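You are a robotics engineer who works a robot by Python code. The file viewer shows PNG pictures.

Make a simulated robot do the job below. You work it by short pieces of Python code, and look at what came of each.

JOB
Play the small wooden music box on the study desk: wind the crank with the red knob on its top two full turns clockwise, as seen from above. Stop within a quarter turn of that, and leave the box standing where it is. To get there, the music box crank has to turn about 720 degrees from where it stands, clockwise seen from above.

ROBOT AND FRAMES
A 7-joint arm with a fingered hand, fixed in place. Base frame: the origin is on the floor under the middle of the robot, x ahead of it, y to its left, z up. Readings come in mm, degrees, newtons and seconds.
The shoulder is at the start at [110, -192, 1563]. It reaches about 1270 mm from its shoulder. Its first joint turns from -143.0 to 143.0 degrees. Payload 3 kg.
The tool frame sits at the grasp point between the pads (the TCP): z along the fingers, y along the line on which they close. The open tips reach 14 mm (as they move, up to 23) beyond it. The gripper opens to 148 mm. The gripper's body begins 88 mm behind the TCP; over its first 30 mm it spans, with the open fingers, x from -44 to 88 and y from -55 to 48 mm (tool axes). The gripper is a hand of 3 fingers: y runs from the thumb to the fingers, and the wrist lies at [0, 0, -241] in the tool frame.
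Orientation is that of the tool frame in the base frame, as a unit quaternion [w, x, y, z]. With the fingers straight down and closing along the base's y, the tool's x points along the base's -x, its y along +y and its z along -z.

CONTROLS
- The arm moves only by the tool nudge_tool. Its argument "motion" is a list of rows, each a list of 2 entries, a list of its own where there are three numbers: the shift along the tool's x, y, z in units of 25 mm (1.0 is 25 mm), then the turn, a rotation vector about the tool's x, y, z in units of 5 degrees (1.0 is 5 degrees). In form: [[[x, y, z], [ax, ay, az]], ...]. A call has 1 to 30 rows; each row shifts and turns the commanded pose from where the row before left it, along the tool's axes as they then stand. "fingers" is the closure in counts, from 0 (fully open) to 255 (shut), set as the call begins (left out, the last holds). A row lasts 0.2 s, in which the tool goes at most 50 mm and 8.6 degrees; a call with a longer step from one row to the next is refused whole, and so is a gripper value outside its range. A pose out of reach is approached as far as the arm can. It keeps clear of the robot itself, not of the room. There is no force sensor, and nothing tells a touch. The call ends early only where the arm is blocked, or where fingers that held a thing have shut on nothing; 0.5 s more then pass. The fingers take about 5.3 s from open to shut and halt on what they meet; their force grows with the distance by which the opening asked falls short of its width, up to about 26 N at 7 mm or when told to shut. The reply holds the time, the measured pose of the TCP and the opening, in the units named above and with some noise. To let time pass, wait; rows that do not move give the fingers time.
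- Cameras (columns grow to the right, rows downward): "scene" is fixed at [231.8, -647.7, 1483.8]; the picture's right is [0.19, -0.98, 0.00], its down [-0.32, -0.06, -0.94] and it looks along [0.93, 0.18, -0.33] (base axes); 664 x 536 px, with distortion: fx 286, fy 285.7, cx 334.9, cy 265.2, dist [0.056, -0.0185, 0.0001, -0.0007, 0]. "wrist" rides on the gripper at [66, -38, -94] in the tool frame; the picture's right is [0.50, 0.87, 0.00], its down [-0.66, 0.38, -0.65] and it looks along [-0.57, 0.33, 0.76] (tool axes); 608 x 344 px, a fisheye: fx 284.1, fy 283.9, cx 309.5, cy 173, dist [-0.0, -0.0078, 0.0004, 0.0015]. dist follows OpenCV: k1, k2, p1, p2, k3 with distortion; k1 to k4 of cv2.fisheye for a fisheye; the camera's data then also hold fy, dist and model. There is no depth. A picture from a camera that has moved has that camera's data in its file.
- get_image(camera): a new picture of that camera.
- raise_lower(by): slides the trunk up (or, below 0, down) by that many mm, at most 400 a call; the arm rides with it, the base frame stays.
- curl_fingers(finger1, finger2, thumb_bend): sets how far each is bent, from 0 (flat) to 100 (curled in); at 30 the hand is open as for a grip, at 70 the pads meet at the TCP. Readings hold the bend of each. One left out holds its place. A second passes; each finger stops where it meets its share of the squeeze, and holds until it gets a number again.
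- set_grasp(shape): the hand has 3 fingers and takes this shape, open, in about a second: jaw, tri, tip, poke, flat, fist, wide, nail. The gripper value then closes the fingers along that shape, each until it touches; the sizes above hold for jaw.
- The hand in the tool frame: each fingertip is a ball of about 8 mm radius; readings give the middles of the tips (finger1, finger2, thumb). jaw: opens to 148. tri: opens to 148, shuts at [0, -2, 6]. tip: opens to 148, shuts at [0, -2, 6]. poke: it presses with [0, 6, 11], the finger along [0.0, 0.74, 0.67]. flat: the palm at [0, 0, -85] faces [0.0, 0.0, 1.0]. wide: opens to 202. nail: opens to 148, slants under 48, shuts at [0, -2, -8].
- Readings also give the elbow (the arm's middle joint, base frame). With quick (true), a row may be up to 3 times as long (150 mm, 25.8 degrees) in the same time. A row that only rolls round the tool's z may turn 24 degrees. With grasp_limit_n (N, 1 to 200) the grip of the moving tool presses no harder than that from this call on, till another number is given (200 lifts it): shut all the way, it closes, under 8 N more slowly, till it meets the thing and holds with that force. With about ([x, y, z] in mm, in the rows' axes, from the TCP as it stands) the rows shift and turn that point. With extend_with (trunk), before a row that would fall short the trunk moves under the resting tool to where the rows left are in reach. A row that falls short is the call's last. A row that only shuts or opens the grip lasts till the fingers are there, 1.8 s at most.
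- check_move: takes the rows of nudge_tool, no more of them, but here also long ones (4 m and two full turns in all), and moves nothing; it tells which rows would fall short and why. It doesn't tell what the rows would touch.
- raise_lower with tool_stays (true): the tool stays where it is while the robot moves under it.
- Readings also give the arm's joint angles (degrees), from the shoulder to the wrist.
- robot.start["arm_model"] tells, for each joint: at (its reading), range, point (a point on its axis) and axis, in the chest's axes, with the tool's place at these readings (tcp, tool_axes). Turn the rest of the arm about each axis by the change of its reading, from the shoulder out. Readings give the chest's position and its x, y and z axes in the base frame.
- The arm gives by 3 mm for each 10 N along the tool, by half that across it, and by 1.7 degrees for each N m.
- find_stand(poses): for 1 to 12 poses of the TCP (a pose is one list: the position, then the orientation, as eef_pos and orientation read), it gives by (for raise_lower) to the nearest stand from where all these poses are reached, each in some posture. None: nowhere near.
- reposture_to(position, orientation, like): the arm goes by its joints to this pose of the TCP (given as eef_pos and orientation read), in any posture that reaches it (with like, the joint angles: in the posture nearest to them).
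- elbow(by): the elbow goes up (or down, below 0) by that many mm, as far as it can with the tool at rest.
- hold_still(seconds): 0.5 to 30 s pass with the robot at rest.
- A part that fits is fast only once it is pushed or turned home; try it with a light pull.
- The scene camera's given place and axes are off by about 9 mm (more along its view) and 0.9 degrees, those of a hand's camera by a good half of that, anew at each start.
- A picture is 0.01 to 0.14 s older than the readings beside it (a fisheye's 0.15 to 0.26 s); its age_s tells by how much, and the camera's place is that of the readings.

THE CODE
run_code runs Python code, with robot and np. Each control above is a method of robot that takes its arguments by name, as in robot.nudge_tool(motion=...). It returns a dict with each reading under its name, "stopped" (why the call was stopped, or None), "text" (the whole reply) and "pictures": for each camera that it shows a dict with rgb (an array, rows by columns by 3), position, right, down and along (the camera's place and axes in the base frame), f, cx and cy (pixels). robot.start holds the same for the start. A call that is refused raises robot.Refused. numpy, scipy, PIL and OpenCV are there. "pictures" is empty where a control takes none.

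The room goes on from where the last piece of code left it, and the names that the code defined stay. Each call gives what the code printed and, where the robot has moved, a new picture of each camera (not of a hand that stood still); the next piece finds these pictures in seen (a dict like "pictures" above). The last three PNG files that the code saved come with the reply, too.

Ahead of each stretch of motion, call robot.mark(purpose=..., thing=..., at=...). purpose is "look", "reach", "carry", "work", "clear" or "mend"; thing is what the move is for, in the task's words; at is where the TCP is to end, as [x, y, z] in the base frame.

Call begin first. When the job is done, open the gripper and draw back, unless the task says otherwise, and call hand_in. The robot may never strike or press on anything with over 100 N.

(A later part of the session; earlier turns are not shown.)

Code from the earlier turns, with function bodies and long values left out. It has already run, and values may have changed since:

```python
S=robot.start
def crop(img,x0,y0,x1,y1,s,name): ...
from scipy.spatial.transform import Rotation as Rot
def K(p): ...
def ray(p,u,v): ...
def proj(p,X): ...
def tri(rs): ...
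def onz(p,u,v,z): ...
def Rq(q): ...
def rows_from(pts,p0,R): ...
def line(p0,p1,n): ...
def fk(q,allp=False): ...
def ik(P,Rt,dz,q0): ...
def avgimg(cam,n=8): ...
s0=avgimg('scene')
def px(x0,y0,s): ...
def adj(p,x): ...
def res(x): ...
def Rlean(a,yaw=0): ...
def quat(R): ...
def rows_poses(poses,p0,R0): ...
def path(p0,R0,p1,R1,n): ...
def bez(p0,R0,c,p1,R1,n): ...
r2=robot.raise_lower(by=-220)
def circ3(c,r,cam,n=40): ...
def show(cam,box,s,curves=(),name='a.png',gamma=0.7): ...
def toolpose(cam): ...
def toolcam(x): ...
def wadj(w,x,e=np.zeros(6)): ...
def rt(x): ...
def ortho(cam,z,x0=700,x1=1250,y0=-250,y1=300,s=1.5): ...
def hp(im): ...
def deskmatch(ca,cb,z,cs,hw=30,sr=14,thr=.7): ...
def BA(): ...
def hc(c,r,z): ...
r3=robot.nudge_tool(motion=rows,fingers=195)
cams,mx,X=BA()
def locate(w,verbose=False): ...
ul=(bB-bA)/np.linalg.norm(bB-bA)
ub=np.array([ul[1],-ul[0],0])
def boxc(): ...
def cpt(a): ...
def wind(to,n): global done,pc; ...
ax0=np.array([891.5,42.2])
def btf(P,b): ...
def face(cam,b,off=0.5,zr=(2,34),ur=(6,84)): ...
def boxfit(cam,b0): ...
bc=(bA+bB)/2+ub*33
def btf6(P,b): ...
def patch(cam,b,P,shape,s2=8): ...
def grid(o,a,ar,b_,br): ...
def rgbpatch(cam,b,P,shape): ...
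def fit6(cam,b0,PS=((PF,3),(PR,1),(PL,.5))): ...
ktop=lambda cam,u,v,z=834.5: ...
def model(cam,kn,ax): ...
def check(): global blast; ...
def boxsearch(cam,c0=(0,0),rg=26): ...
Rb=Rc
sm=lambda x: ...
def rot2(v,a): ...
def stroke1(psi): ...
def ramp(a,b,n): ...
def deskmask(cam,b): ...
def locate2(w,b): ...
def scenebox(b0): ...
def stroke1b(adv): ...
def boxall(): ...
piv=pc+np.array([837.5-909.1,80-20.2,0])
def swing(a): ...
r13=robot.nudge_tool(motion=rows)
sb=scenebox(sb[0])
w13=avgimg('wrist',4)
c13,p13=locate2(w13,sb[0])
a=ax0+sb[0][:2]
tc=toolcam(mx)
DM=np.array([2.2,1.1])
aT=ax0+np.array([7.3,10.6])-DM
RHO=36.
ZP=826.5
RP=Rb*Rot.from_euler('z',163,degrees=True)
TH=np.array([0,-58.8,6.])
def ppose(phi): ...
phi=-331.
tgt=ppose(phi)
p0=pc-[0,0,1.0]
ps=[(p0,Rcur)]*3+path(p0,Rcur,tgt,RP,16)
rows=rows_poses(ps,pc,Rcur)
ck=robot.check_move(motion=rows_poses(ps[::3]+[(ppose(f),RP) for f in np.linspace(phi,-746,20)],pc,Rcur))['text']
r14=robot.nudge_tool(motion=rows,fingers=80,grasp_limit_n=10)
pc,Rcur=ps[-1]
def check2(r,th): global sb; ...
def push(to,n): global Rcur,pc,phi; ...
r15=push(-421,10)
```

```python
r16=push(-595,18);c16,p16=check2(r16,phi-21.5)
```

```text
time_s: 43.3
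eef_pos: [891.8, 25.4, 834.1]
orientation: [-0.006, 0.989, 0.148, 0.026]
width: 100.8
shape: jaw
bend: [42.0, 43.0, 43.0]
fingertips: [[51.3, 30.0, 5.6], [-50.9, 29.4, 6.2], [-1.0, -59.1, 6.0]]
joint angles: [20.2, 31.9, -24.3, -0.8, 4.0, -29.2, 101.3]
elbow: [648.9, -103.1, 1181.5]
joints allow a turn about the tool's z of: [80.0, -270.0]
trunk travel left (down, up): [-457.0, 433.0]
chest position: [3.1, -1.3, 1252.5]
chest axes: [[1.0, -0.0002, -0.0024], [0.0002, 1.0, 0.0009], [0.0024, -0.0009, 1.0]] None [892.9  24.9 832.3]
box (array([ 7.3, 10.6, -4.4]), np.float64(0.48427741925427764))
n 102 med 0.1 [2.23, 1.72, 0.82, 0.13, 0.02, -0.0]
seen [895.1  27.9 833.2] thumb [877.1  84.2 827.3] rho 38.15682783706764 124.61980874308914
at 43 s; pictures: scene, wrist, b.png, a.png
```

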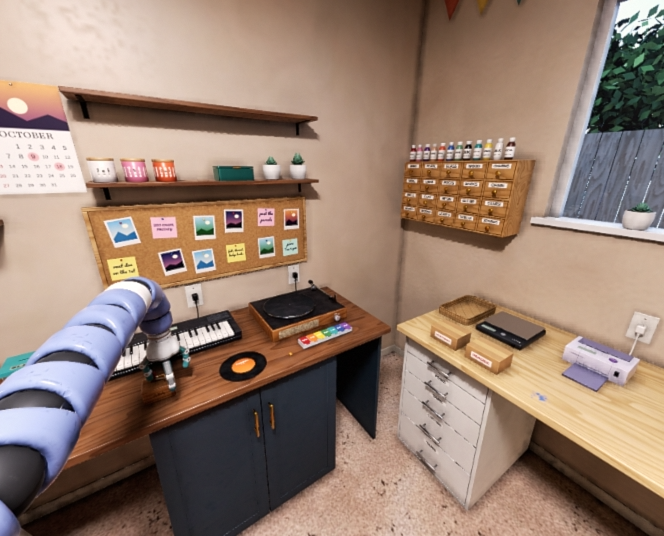

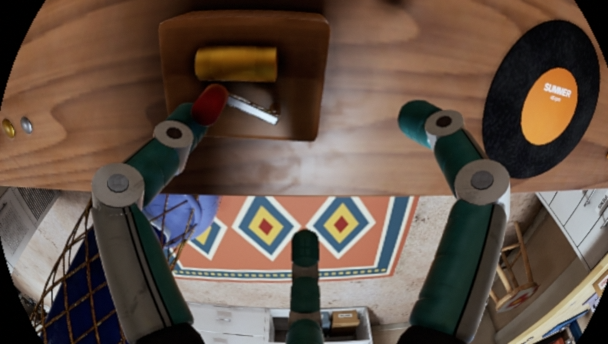

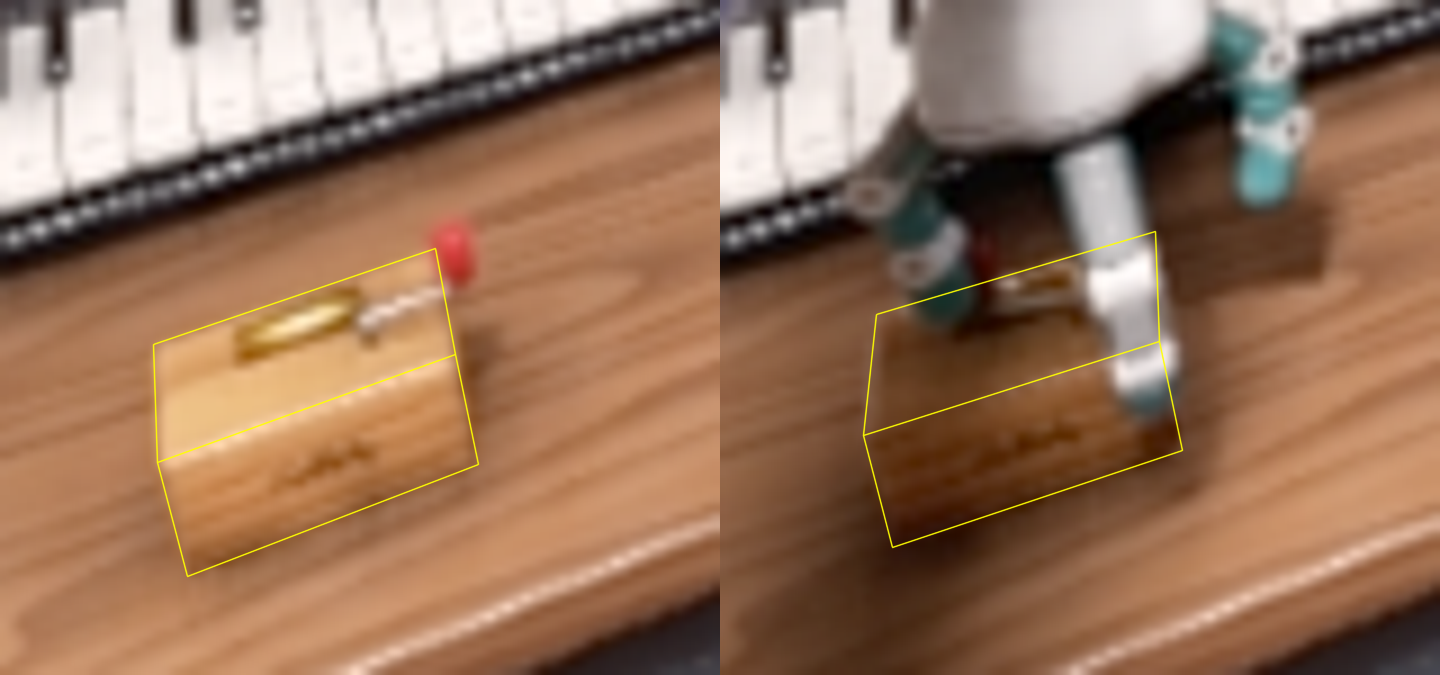

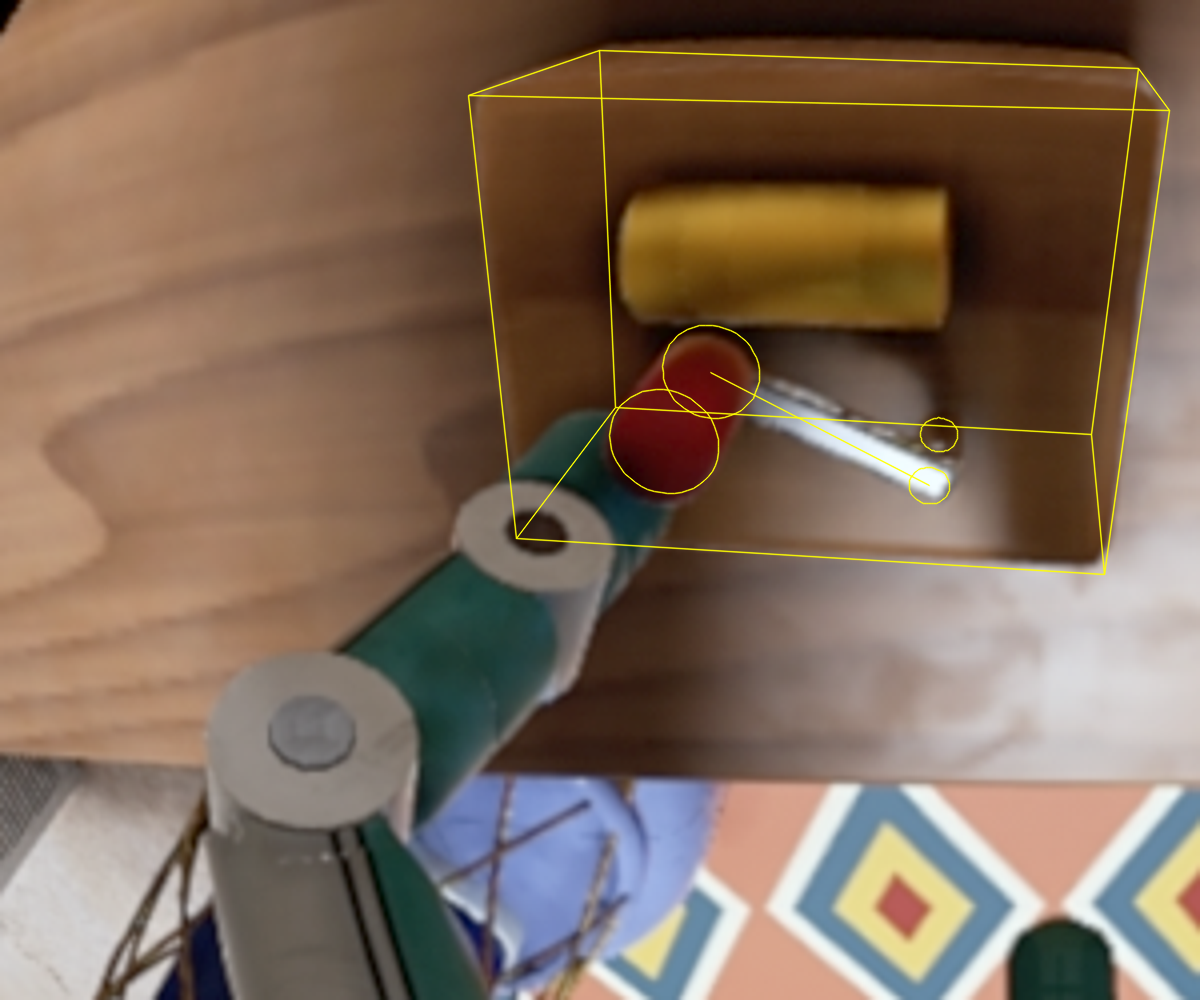

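```python
aT=aT+[0,-.8]
r17=push(-747.5,16);c17,p17=check2(r17,phi-21.5)
```

```text
time_s: 47.0
eef_pos: [944.6, -22.7, 833.1]
orientation: [-0.006, 0.989, 0.147, 0.026]
width: 100.9
shape: jaw
bend: [42.0, 43.0, 43.0]
fingertips: [[51.3, 30.0, 5.6], [-50.9, 29.4, 6.2], [-1.0, -59.1, 6.0]]
joint angles: [-3.5, 34.1, -5.6, -5.3, 2.8, -26.0, 87.1]
elbow: [688.0, -92.6, 1214.9]
joints allow a turn about the tool's z of: [90.0, -260.0]
trunk travel left (down, up): [-457.0, 433.0]
chest position: [3.2, -1.2, 1252.0]
chest axes: [[1.0, 0.0, -0.0025], [0.0, 1.0, 0.0008], [0.0025, -0.0008, 1.0]] None [945.5 -22.  832.3]
box (array([ 7.5, 10.9, -3.5]), np.float64(0.8209417685915543))
n 62 med 0.13 [2.68, 3.51, 0.1, 0.06, 0.04, 0.04]
seen [947.8 -17.8 832. ] thumb [929.8  38.5 826.1] rho 34.07537140270616 -25.320733270390924
at 47 s; pictures: scene, wrist, b.png, a.png
```

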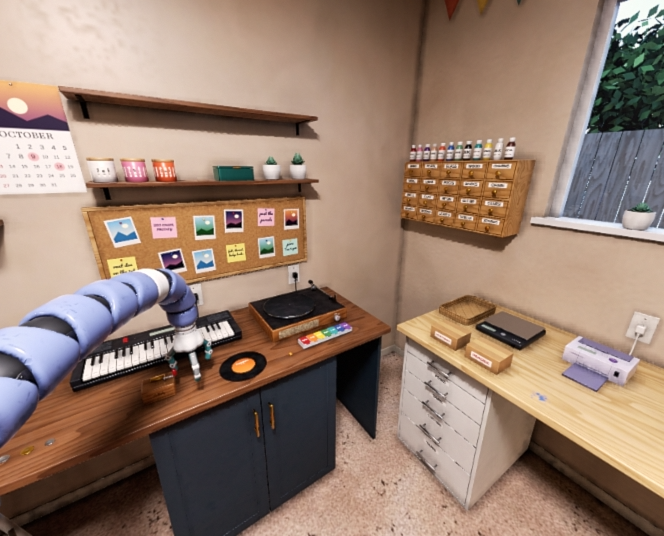

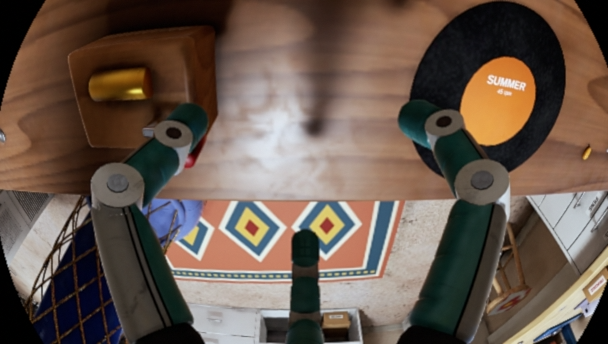

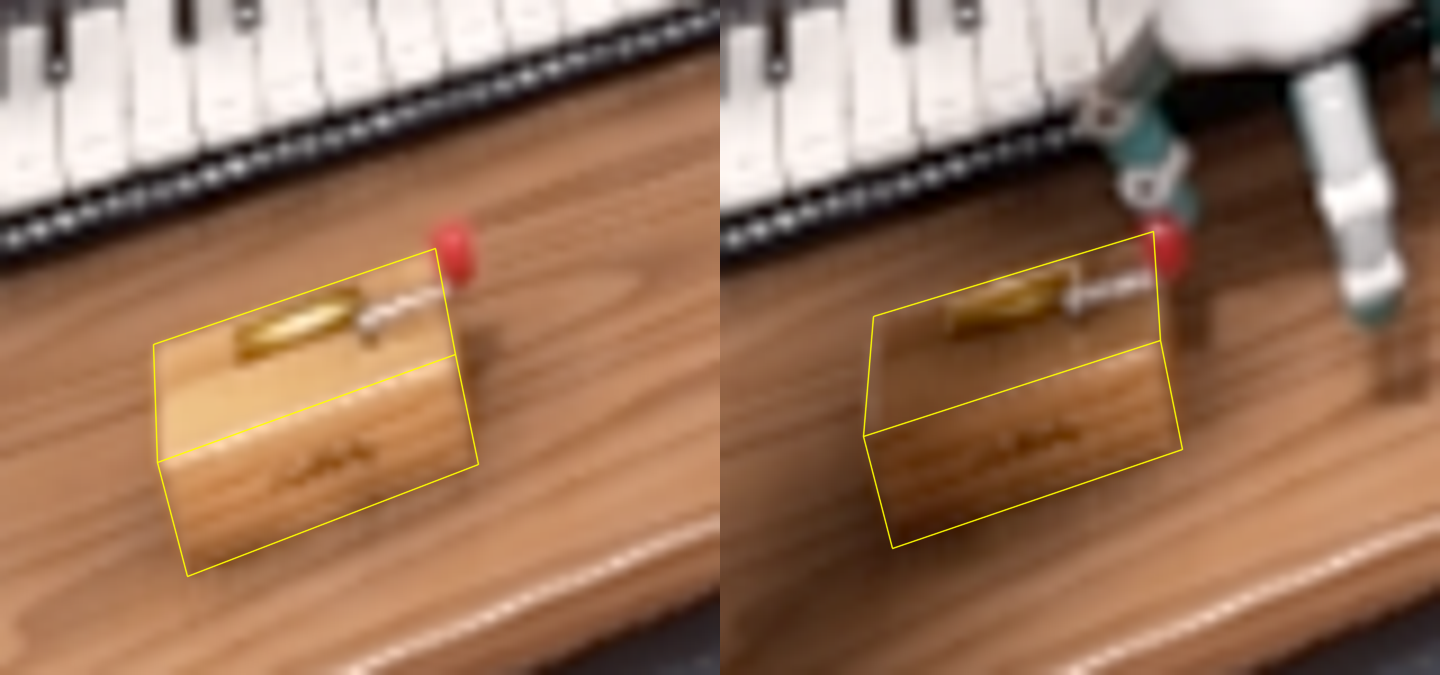

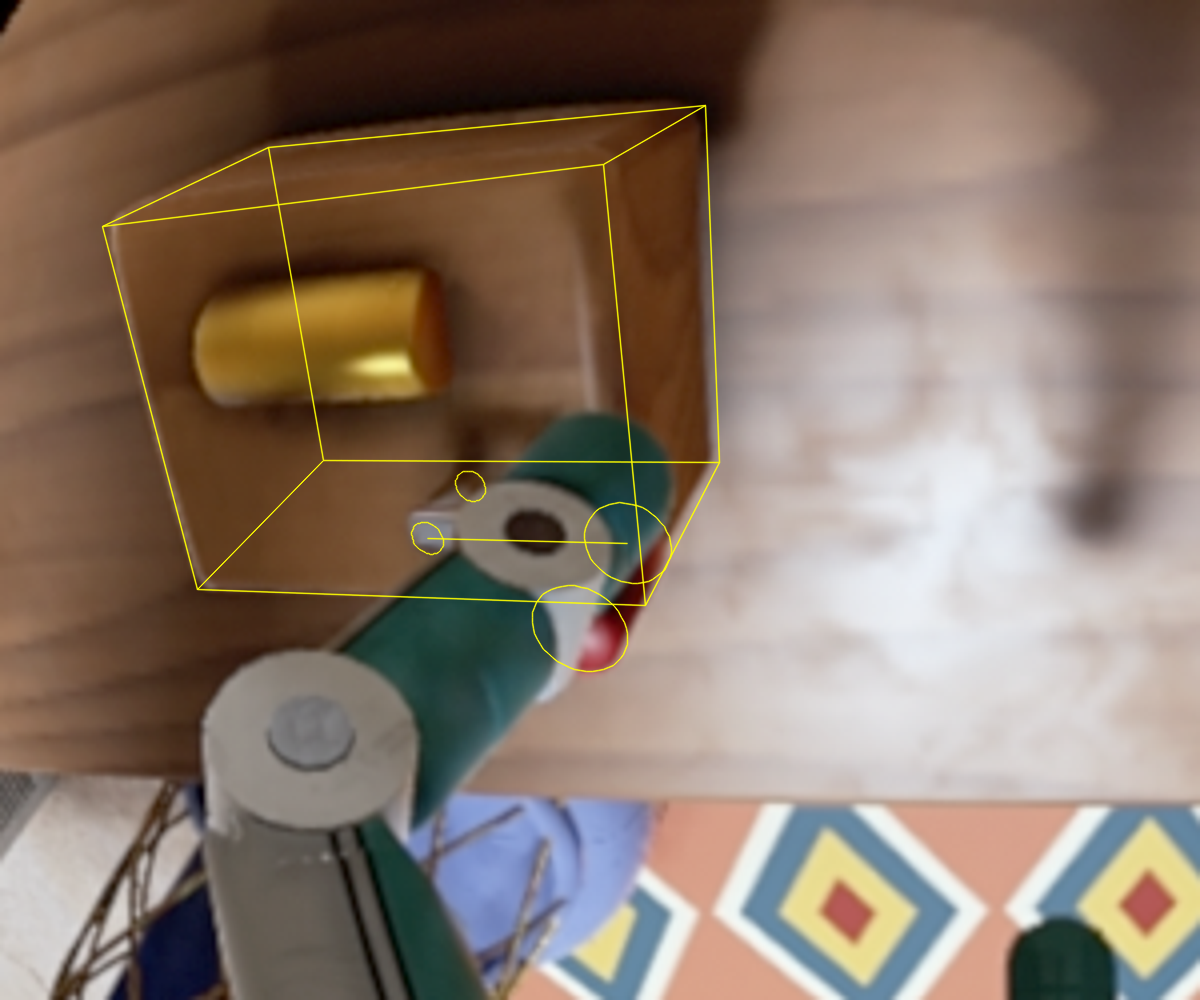

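```python
bn=np.array([7.4,10.8,-3.8])
Pc0=bc+ub*34+ul*9;Pc1=btf(Pc0,bn)[0];ubn=np.r_[rot2(ub,bn[2]),0];print(Pc1-Pc0)
RN=Rlean(-3)*Rot.from_euler('z',210,degrees=True);TH2=np.array([-.5,-67.5,6.])
OFF=np.array([3.,2.4,0])   # seen minus commanded at this yaw
t1=Pc1+ubn*15.5-OFF;t1[2]=780;tgt=t1-RN.apply(TH2);print(tgt)
rv=(Rcur.inv()*RN).as_rotvec();ps=[]
for s in np.linspace(0,1,16)[1:]:
    h=sm(s/.72);v=sm((s-.45)/.55)
    ps.append((np.r_[pc[:2]+(tgt[:2]-pc[:2])*h+np.array([7,0])*np.sin(np.pi*h),pc[2]+(tgt[2]-pc[2])*v],Rcur*Rot.from_rotvec(rv*h)))
knb=ax0+bn[:2]+rot2([30,0],-49);bcn=btf(bc,bn)[0];uln=np.r_[rot2(ul,bn[2]),0]
def clr(p,R,r):
    o=[]
    for a in(30,150,270):
        t=p+OFF+R.apply(np.r_[rot2([r,0],a),6]);d=t-bcn
        db=np.linalg.norm(np.maximum([abs(d@uln)-45,abs(d@ubn)-34,t[2]-807],0))-8.5
        o.append(min(db,np.linalg.norm(t[:2]-knb)-14.5))
    return np.array(o)
cl=np.array([clr(p,R,min(67.5,59+2.8*i)) for i,(p,R) in enumerate(ps)]);print(cl.T)
rows=rows_poses(ps,pc,Rcur);ck=robot.check_move(motion=rows)['text'];print(ck,max(np.linalg.norm(r[1]) for r in rows)*5)
assert ck.startswith('every') and cl[2:].min()>5 and cl.min()>-1.5
robot.mark(purpose='mend',thing='music box',at=[float(v) for v in tgt])
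r18=robot.nudge_tool(motion=rows,fingers=50);pc,Rcur=ps[-1];print(r18['text'],r18['stopped'],pc)
w18=avgimg('wrist',4);c18,p18=locate2(w18,bn);t=Rcur.apply(r18['fingertips'][2])+p18;print('seen',p18,'thumb',t,(t-bcn)@ubn,(t-bcn)@uln)
show(c18,(100,40,440,344),3,model(c18,knb,ax0+bn[:2])+[btf(x,bn) for x in boxall()],'a.png')
```

```text
[10.9  9.9  0. ]
[890.3  54.  788.6]
[[92.2 91.3 88.2 82.9 72.6 60.2 47.  34.8 25.5 20.3 19.1 19.1 19.1 19.1
  19.1]
 [73.2 67.6 58.8 49.2 40.3 37.  34.7 31.4 27.4 23.8 22.5 22.5 22.5 22.5
  22.5]
 [ 1.3  7.3 10.9 10.7 10.4 11.1 12.4 11.5  8.9  7.1  7.2  7.2  7.2  7.2
   7.2]]
every row is in reach
fingertips at the last pose, as now bent (base frame): [[919.0, 2.0, 783.0], [831.0, 54.0, 787.0], [919.0, 105.0, 781.0]] 6.574847719870542
time_s: 50.3
eef_pos: [889.5, 54.7, 790.3]
orientation: [0.015, 0.965, -0.261, -0.024]
width: 117.4
shape: jaw
bend: [38.0, 38.0, 38.0]
fingertips: [[58.0, 33.2, 6.8], [-58.8, 34.3, 5.6], [-0.5, -67.9, 5.6]]
joint angles: [-18.4, 32.9, 0.5, -4.9, -0.2, -27.3, 137.6]
elbow: [671.6, -10.7, 1185.3]
joints allow a turn about the tool's z of: [40.0, -310.0]
trunk travel left (down, up): [-457.0, 433.0]
chest position: [3.9, 0.2, 1251.3]
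chest axes: [[1.0, 0.0, -0.0025], [0.0, 1.0, 0.0005], [0.0025, -0.0005, 1.0]] None [890.3  54.  788.6]
seen [890.4  54.9 788.3] thumb [923.6 113.9 780.1] 46.720689987417686 9.93275598544358
at 50 s; pictures: scene, wrist, a.png
```

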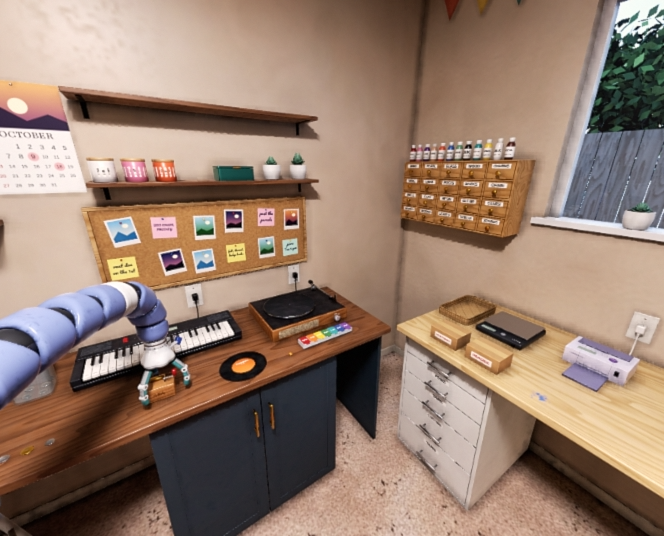

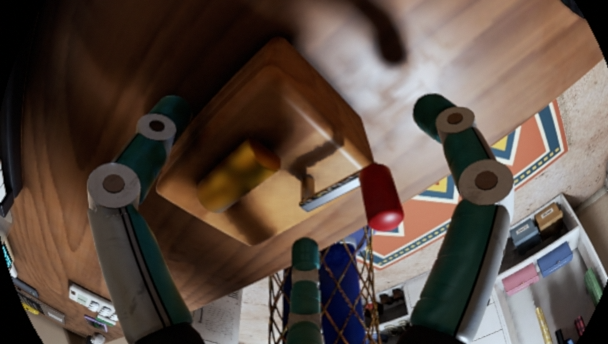

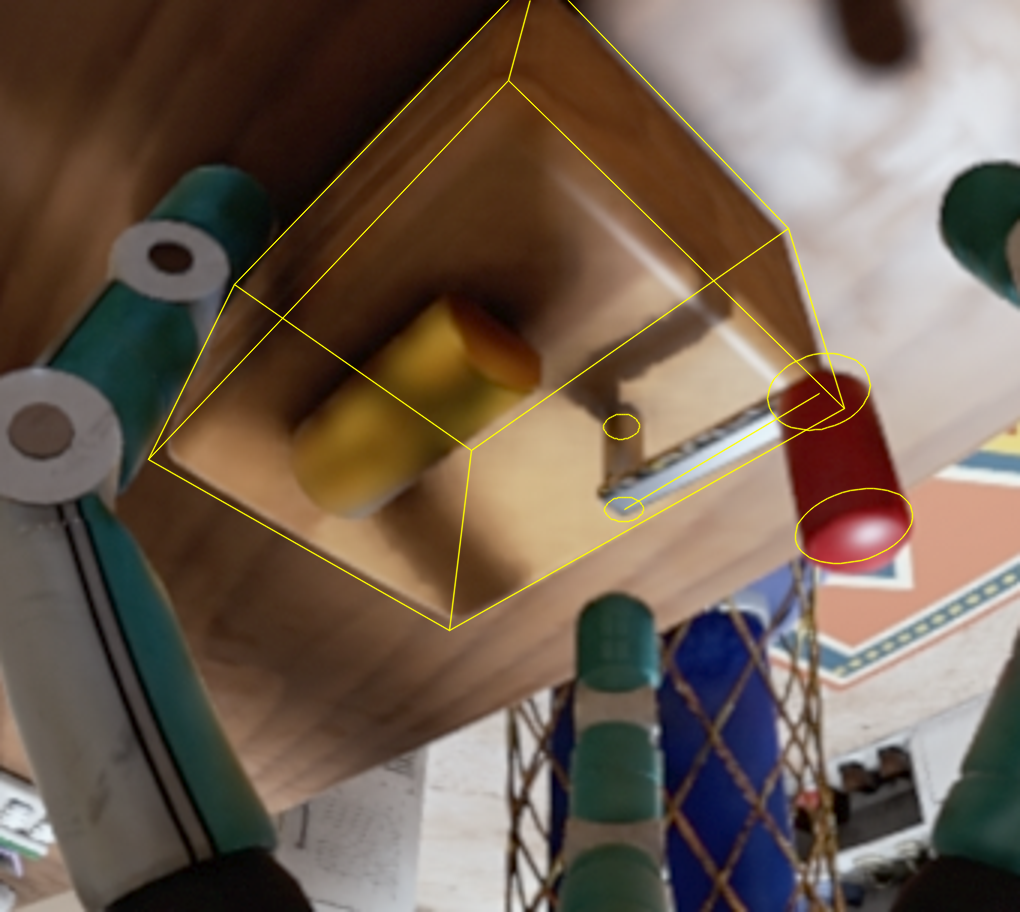

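```python
tgt=pc+np.r_[rot2([22,0],-138),0]
ps=path(pc,Rcur,tgt,Rcur,8);rows=rows_poses(ps,pc,Rcur);ck=robot.check_move(motion=rows)['text'];assert ck.startswith('every'),ck
robot.mark(purpose='mend',thing='music box',at=[float(v) for v in tgt])
r19=robot.nudge_tool(motion=rows);pc,Rcur=ps[-1];print(r19['text'],r19['stopped'],pc)
w19=avgimg('wrist',4);c19,p19=locate2(w19,np.zeros(3));print(p19)
show(c19,(100,0,440,344),3,model(c19,ax0+rot2([30,0],-45),ax0)+boxall(),'a.png')
print(scenebox(np.array([1.,1,0])))
```

```text
time_s: 52.1
eef_pos: [874.2, 39.9, 789.5]
orientation: [0.015, 0.965, -0.261, -0.024]
width: 118.8
shape: jaw
bend: [38.0, 38.0, 38.0]
fingertips: [[58.0, 33.2, 6.8], [-58.8, 34.3, 5.6], [0.5, -66.9, 6.2]]
joint angles: [-18.1, 35.2, 0.8, -9.1, -0.5, -24.1, 136.9]
elbow: [674.0, -19.0, 1215.0]
joints allow a turn about the tool's z of: [40.0, -310.0]
trunk travel left (down, up): [-457.0, 433.0]
chest position: [3.9, 0.2, 1251.3]
chest axes: [[1.0, 0.0, -0.0024], [0.0, 1.0, 0.0005], [0.0024, -0.0005, 1.0]] None [874.   39.2 788.6]
n 15 med 0.25 [4.44, 0.84, 1.2, 0.11, -0.04, -0.01]
[879.1  40.9 790. ]
(array([-1. , -0.3, -0.7]), np.float64(0.5051615141570606))
at 52 s; pictures: scene, wrist, a.png, b.png
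```

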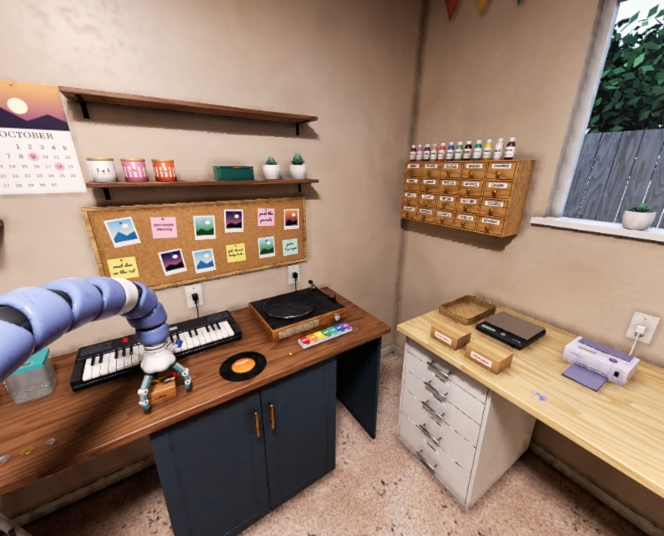

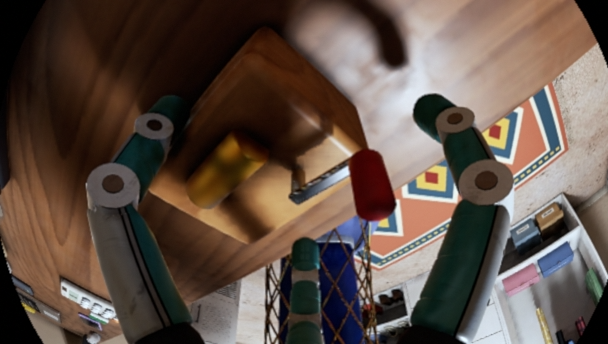

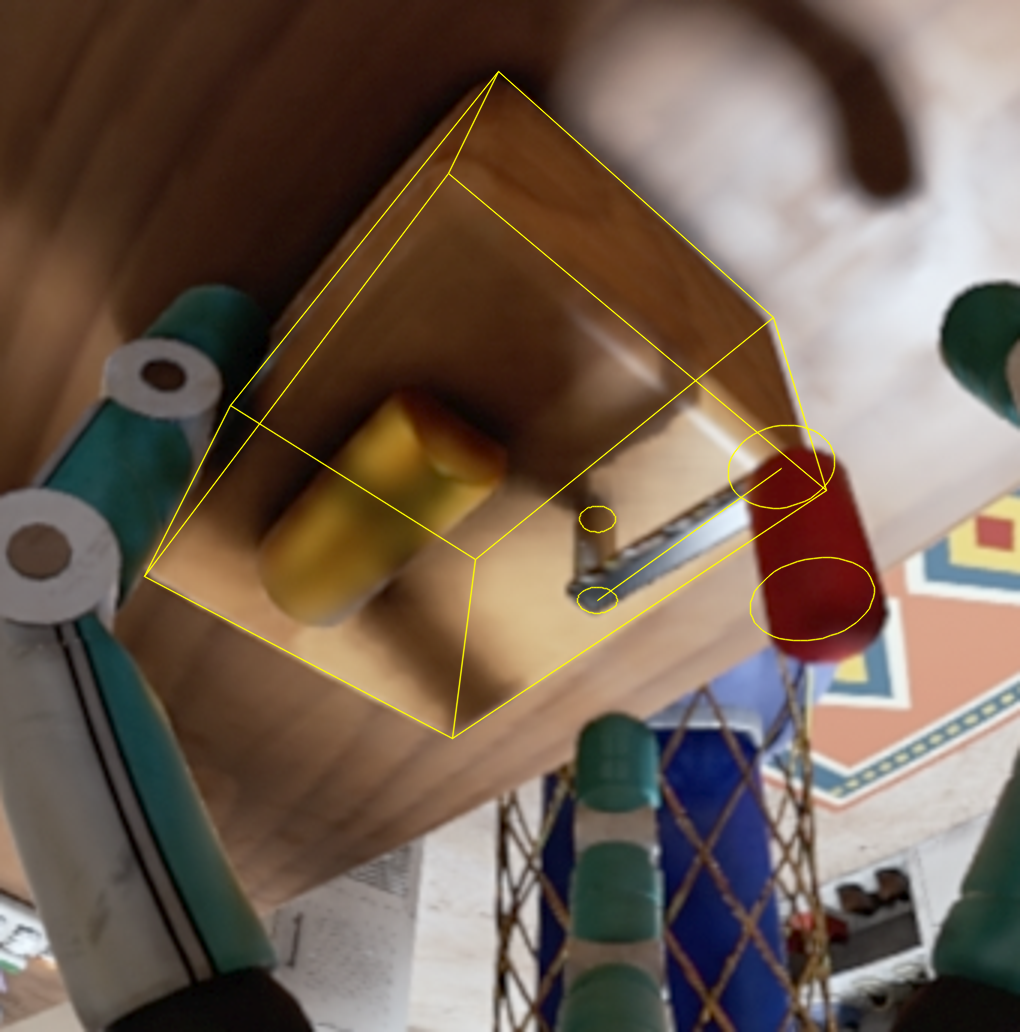

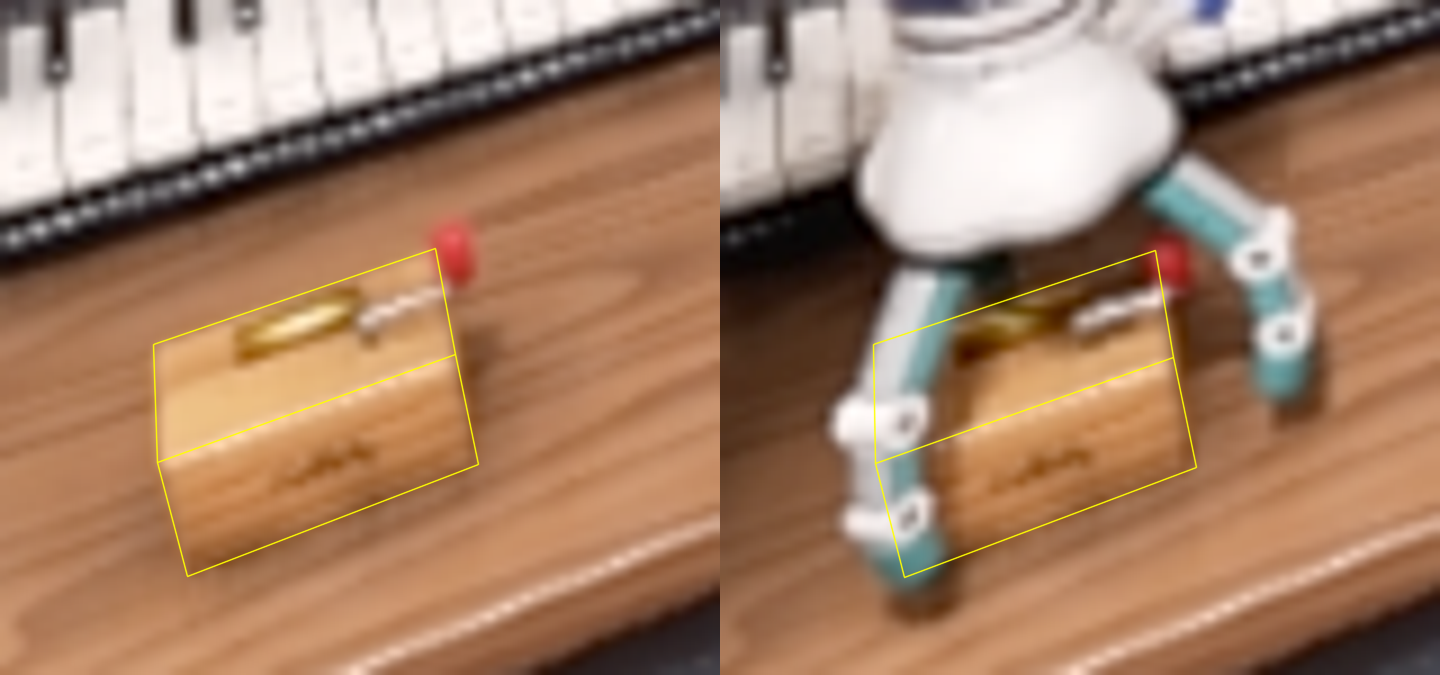

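```python
p1=pc+np.r_[rot2([4,0],45),0];tgt=np.array([885,35,930.])
ps=[(pc+(p1-pc)*.4,Rcur),(pc+(p1-pc)*.8+[0,0,.3],Rcur)]
rv=(Rcur.inv()*Rlean(0)*Rot.from_euler('z',210,degrees=True)).as_rotvec()
for s in np.linspace(0,1,12)[1:]:
    h=sm((s-.45)/.55);ps.append((np.r_[p1[:2]+(tgt[:2]-p1[:2])*h,p1[2]+(tgt[2]-p1[2])*sm(s)],Rcur*Rot.from_rotvec(rv*h)))
rows=rows_poses(ps,pc,Rcur);ck=robot.check_move(motion=rows)['text'];assert ck.startswith('every'),ck
robot.mark(purpose='clear',thing='music box',at=[float(v) for v in tgt])
r20=robot.nudge_tool(motion=rows,fingers=0);pc,Rcur=ps[-1];print(r20['text'],r20['stopped'])
sb=scenebox(np.array([1.,1,0]));print(sb)
sF=avgimg('scene')
def redc(im):
    p=im[362:386,165:186].astype(float);m=np.clip(p[...,0]/(p[...,1]+10)-2.2,0,None);Y,Xg=np.mgrid[362:386,165:186];return (m*Xg).sum()/m.sum(),(m*Y).sum()/m.sum()
k0=onz(cams['s'],*redc(s0['rgb']),825)[:2];k1=onz(cams['s'],*redc(sF['rgb']),825)[:2]
a0=np.degrees(np.arctan2(*(k0-ax0)[::-1]));a1=np.degrees(np.arctan2(*(k1-ax0-sb[0][:2])[::-1]))-sb[0][2];print(k0,k1,'wound',720+a0-a1)
```

```text
time_s: 55.8
eef_pos: [884.6, 33.2, 931.8]
orientation: [-0.001, 0.966, -0.26, -0.001]
width: 148.0
shape: jaw
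bend: [30.0, 30.0, 30.0]
fingertips: [[71.4, 41.1, 5.8], [-71.1, 41.6, 5.8], [-0.4, -81.6, 6.2]]
joint angles: [15.3, 35.8, -21.6, -2.0, 11.9, -31.6, 147.6]
elbow: [649.5, -85.6, 1264.2]
joints allow a turn about the tool's z of: [20.0, -320.0]
trunk travel left (down, up): [-457.0, 433.0]
chest position: [1.9, -0.9, 1254.5]
chest axes: [[1.0, -0.0001, -0.0024], [0.0001, 1.0, 0.0009], [0.0024, -0.0009, 1.0]] None
(array([-1.5,  0.3, -0.2]), np.float64(0.885966650499799))
[912.1  19.8] [909.3  18.7] wound 723.467258479912
at 56 s; pictures: scene, wrist, b.png
```

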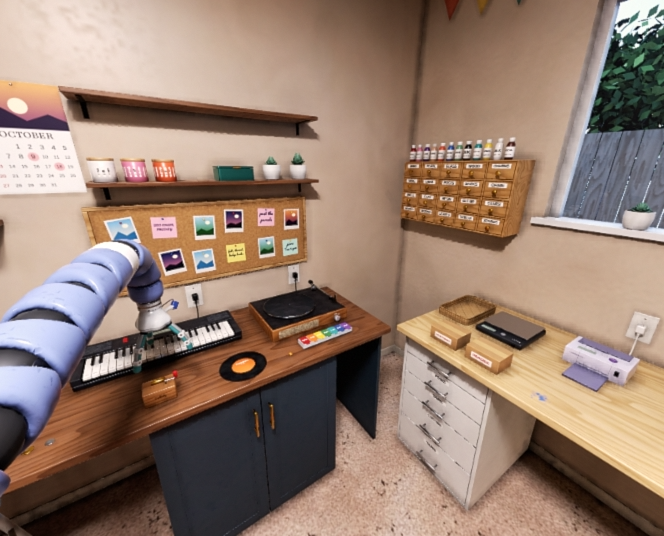

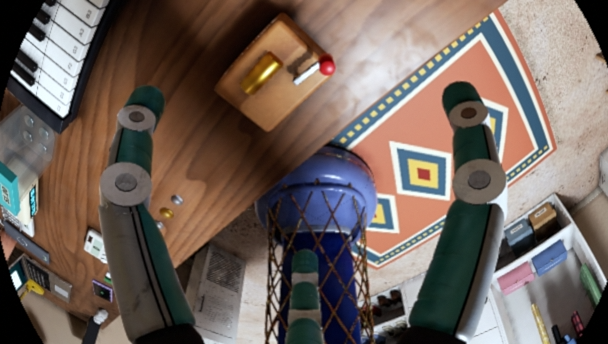

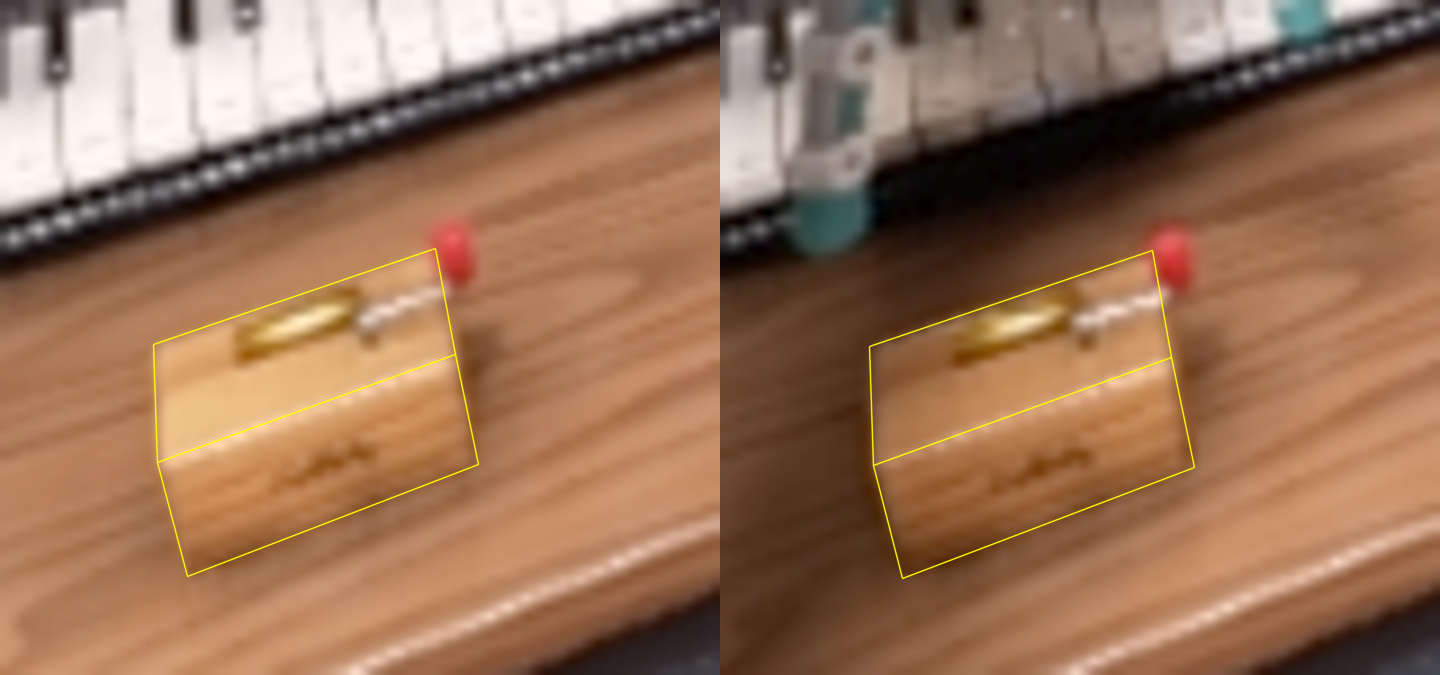

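Request:
hand_in()

```text
Handed in.
```

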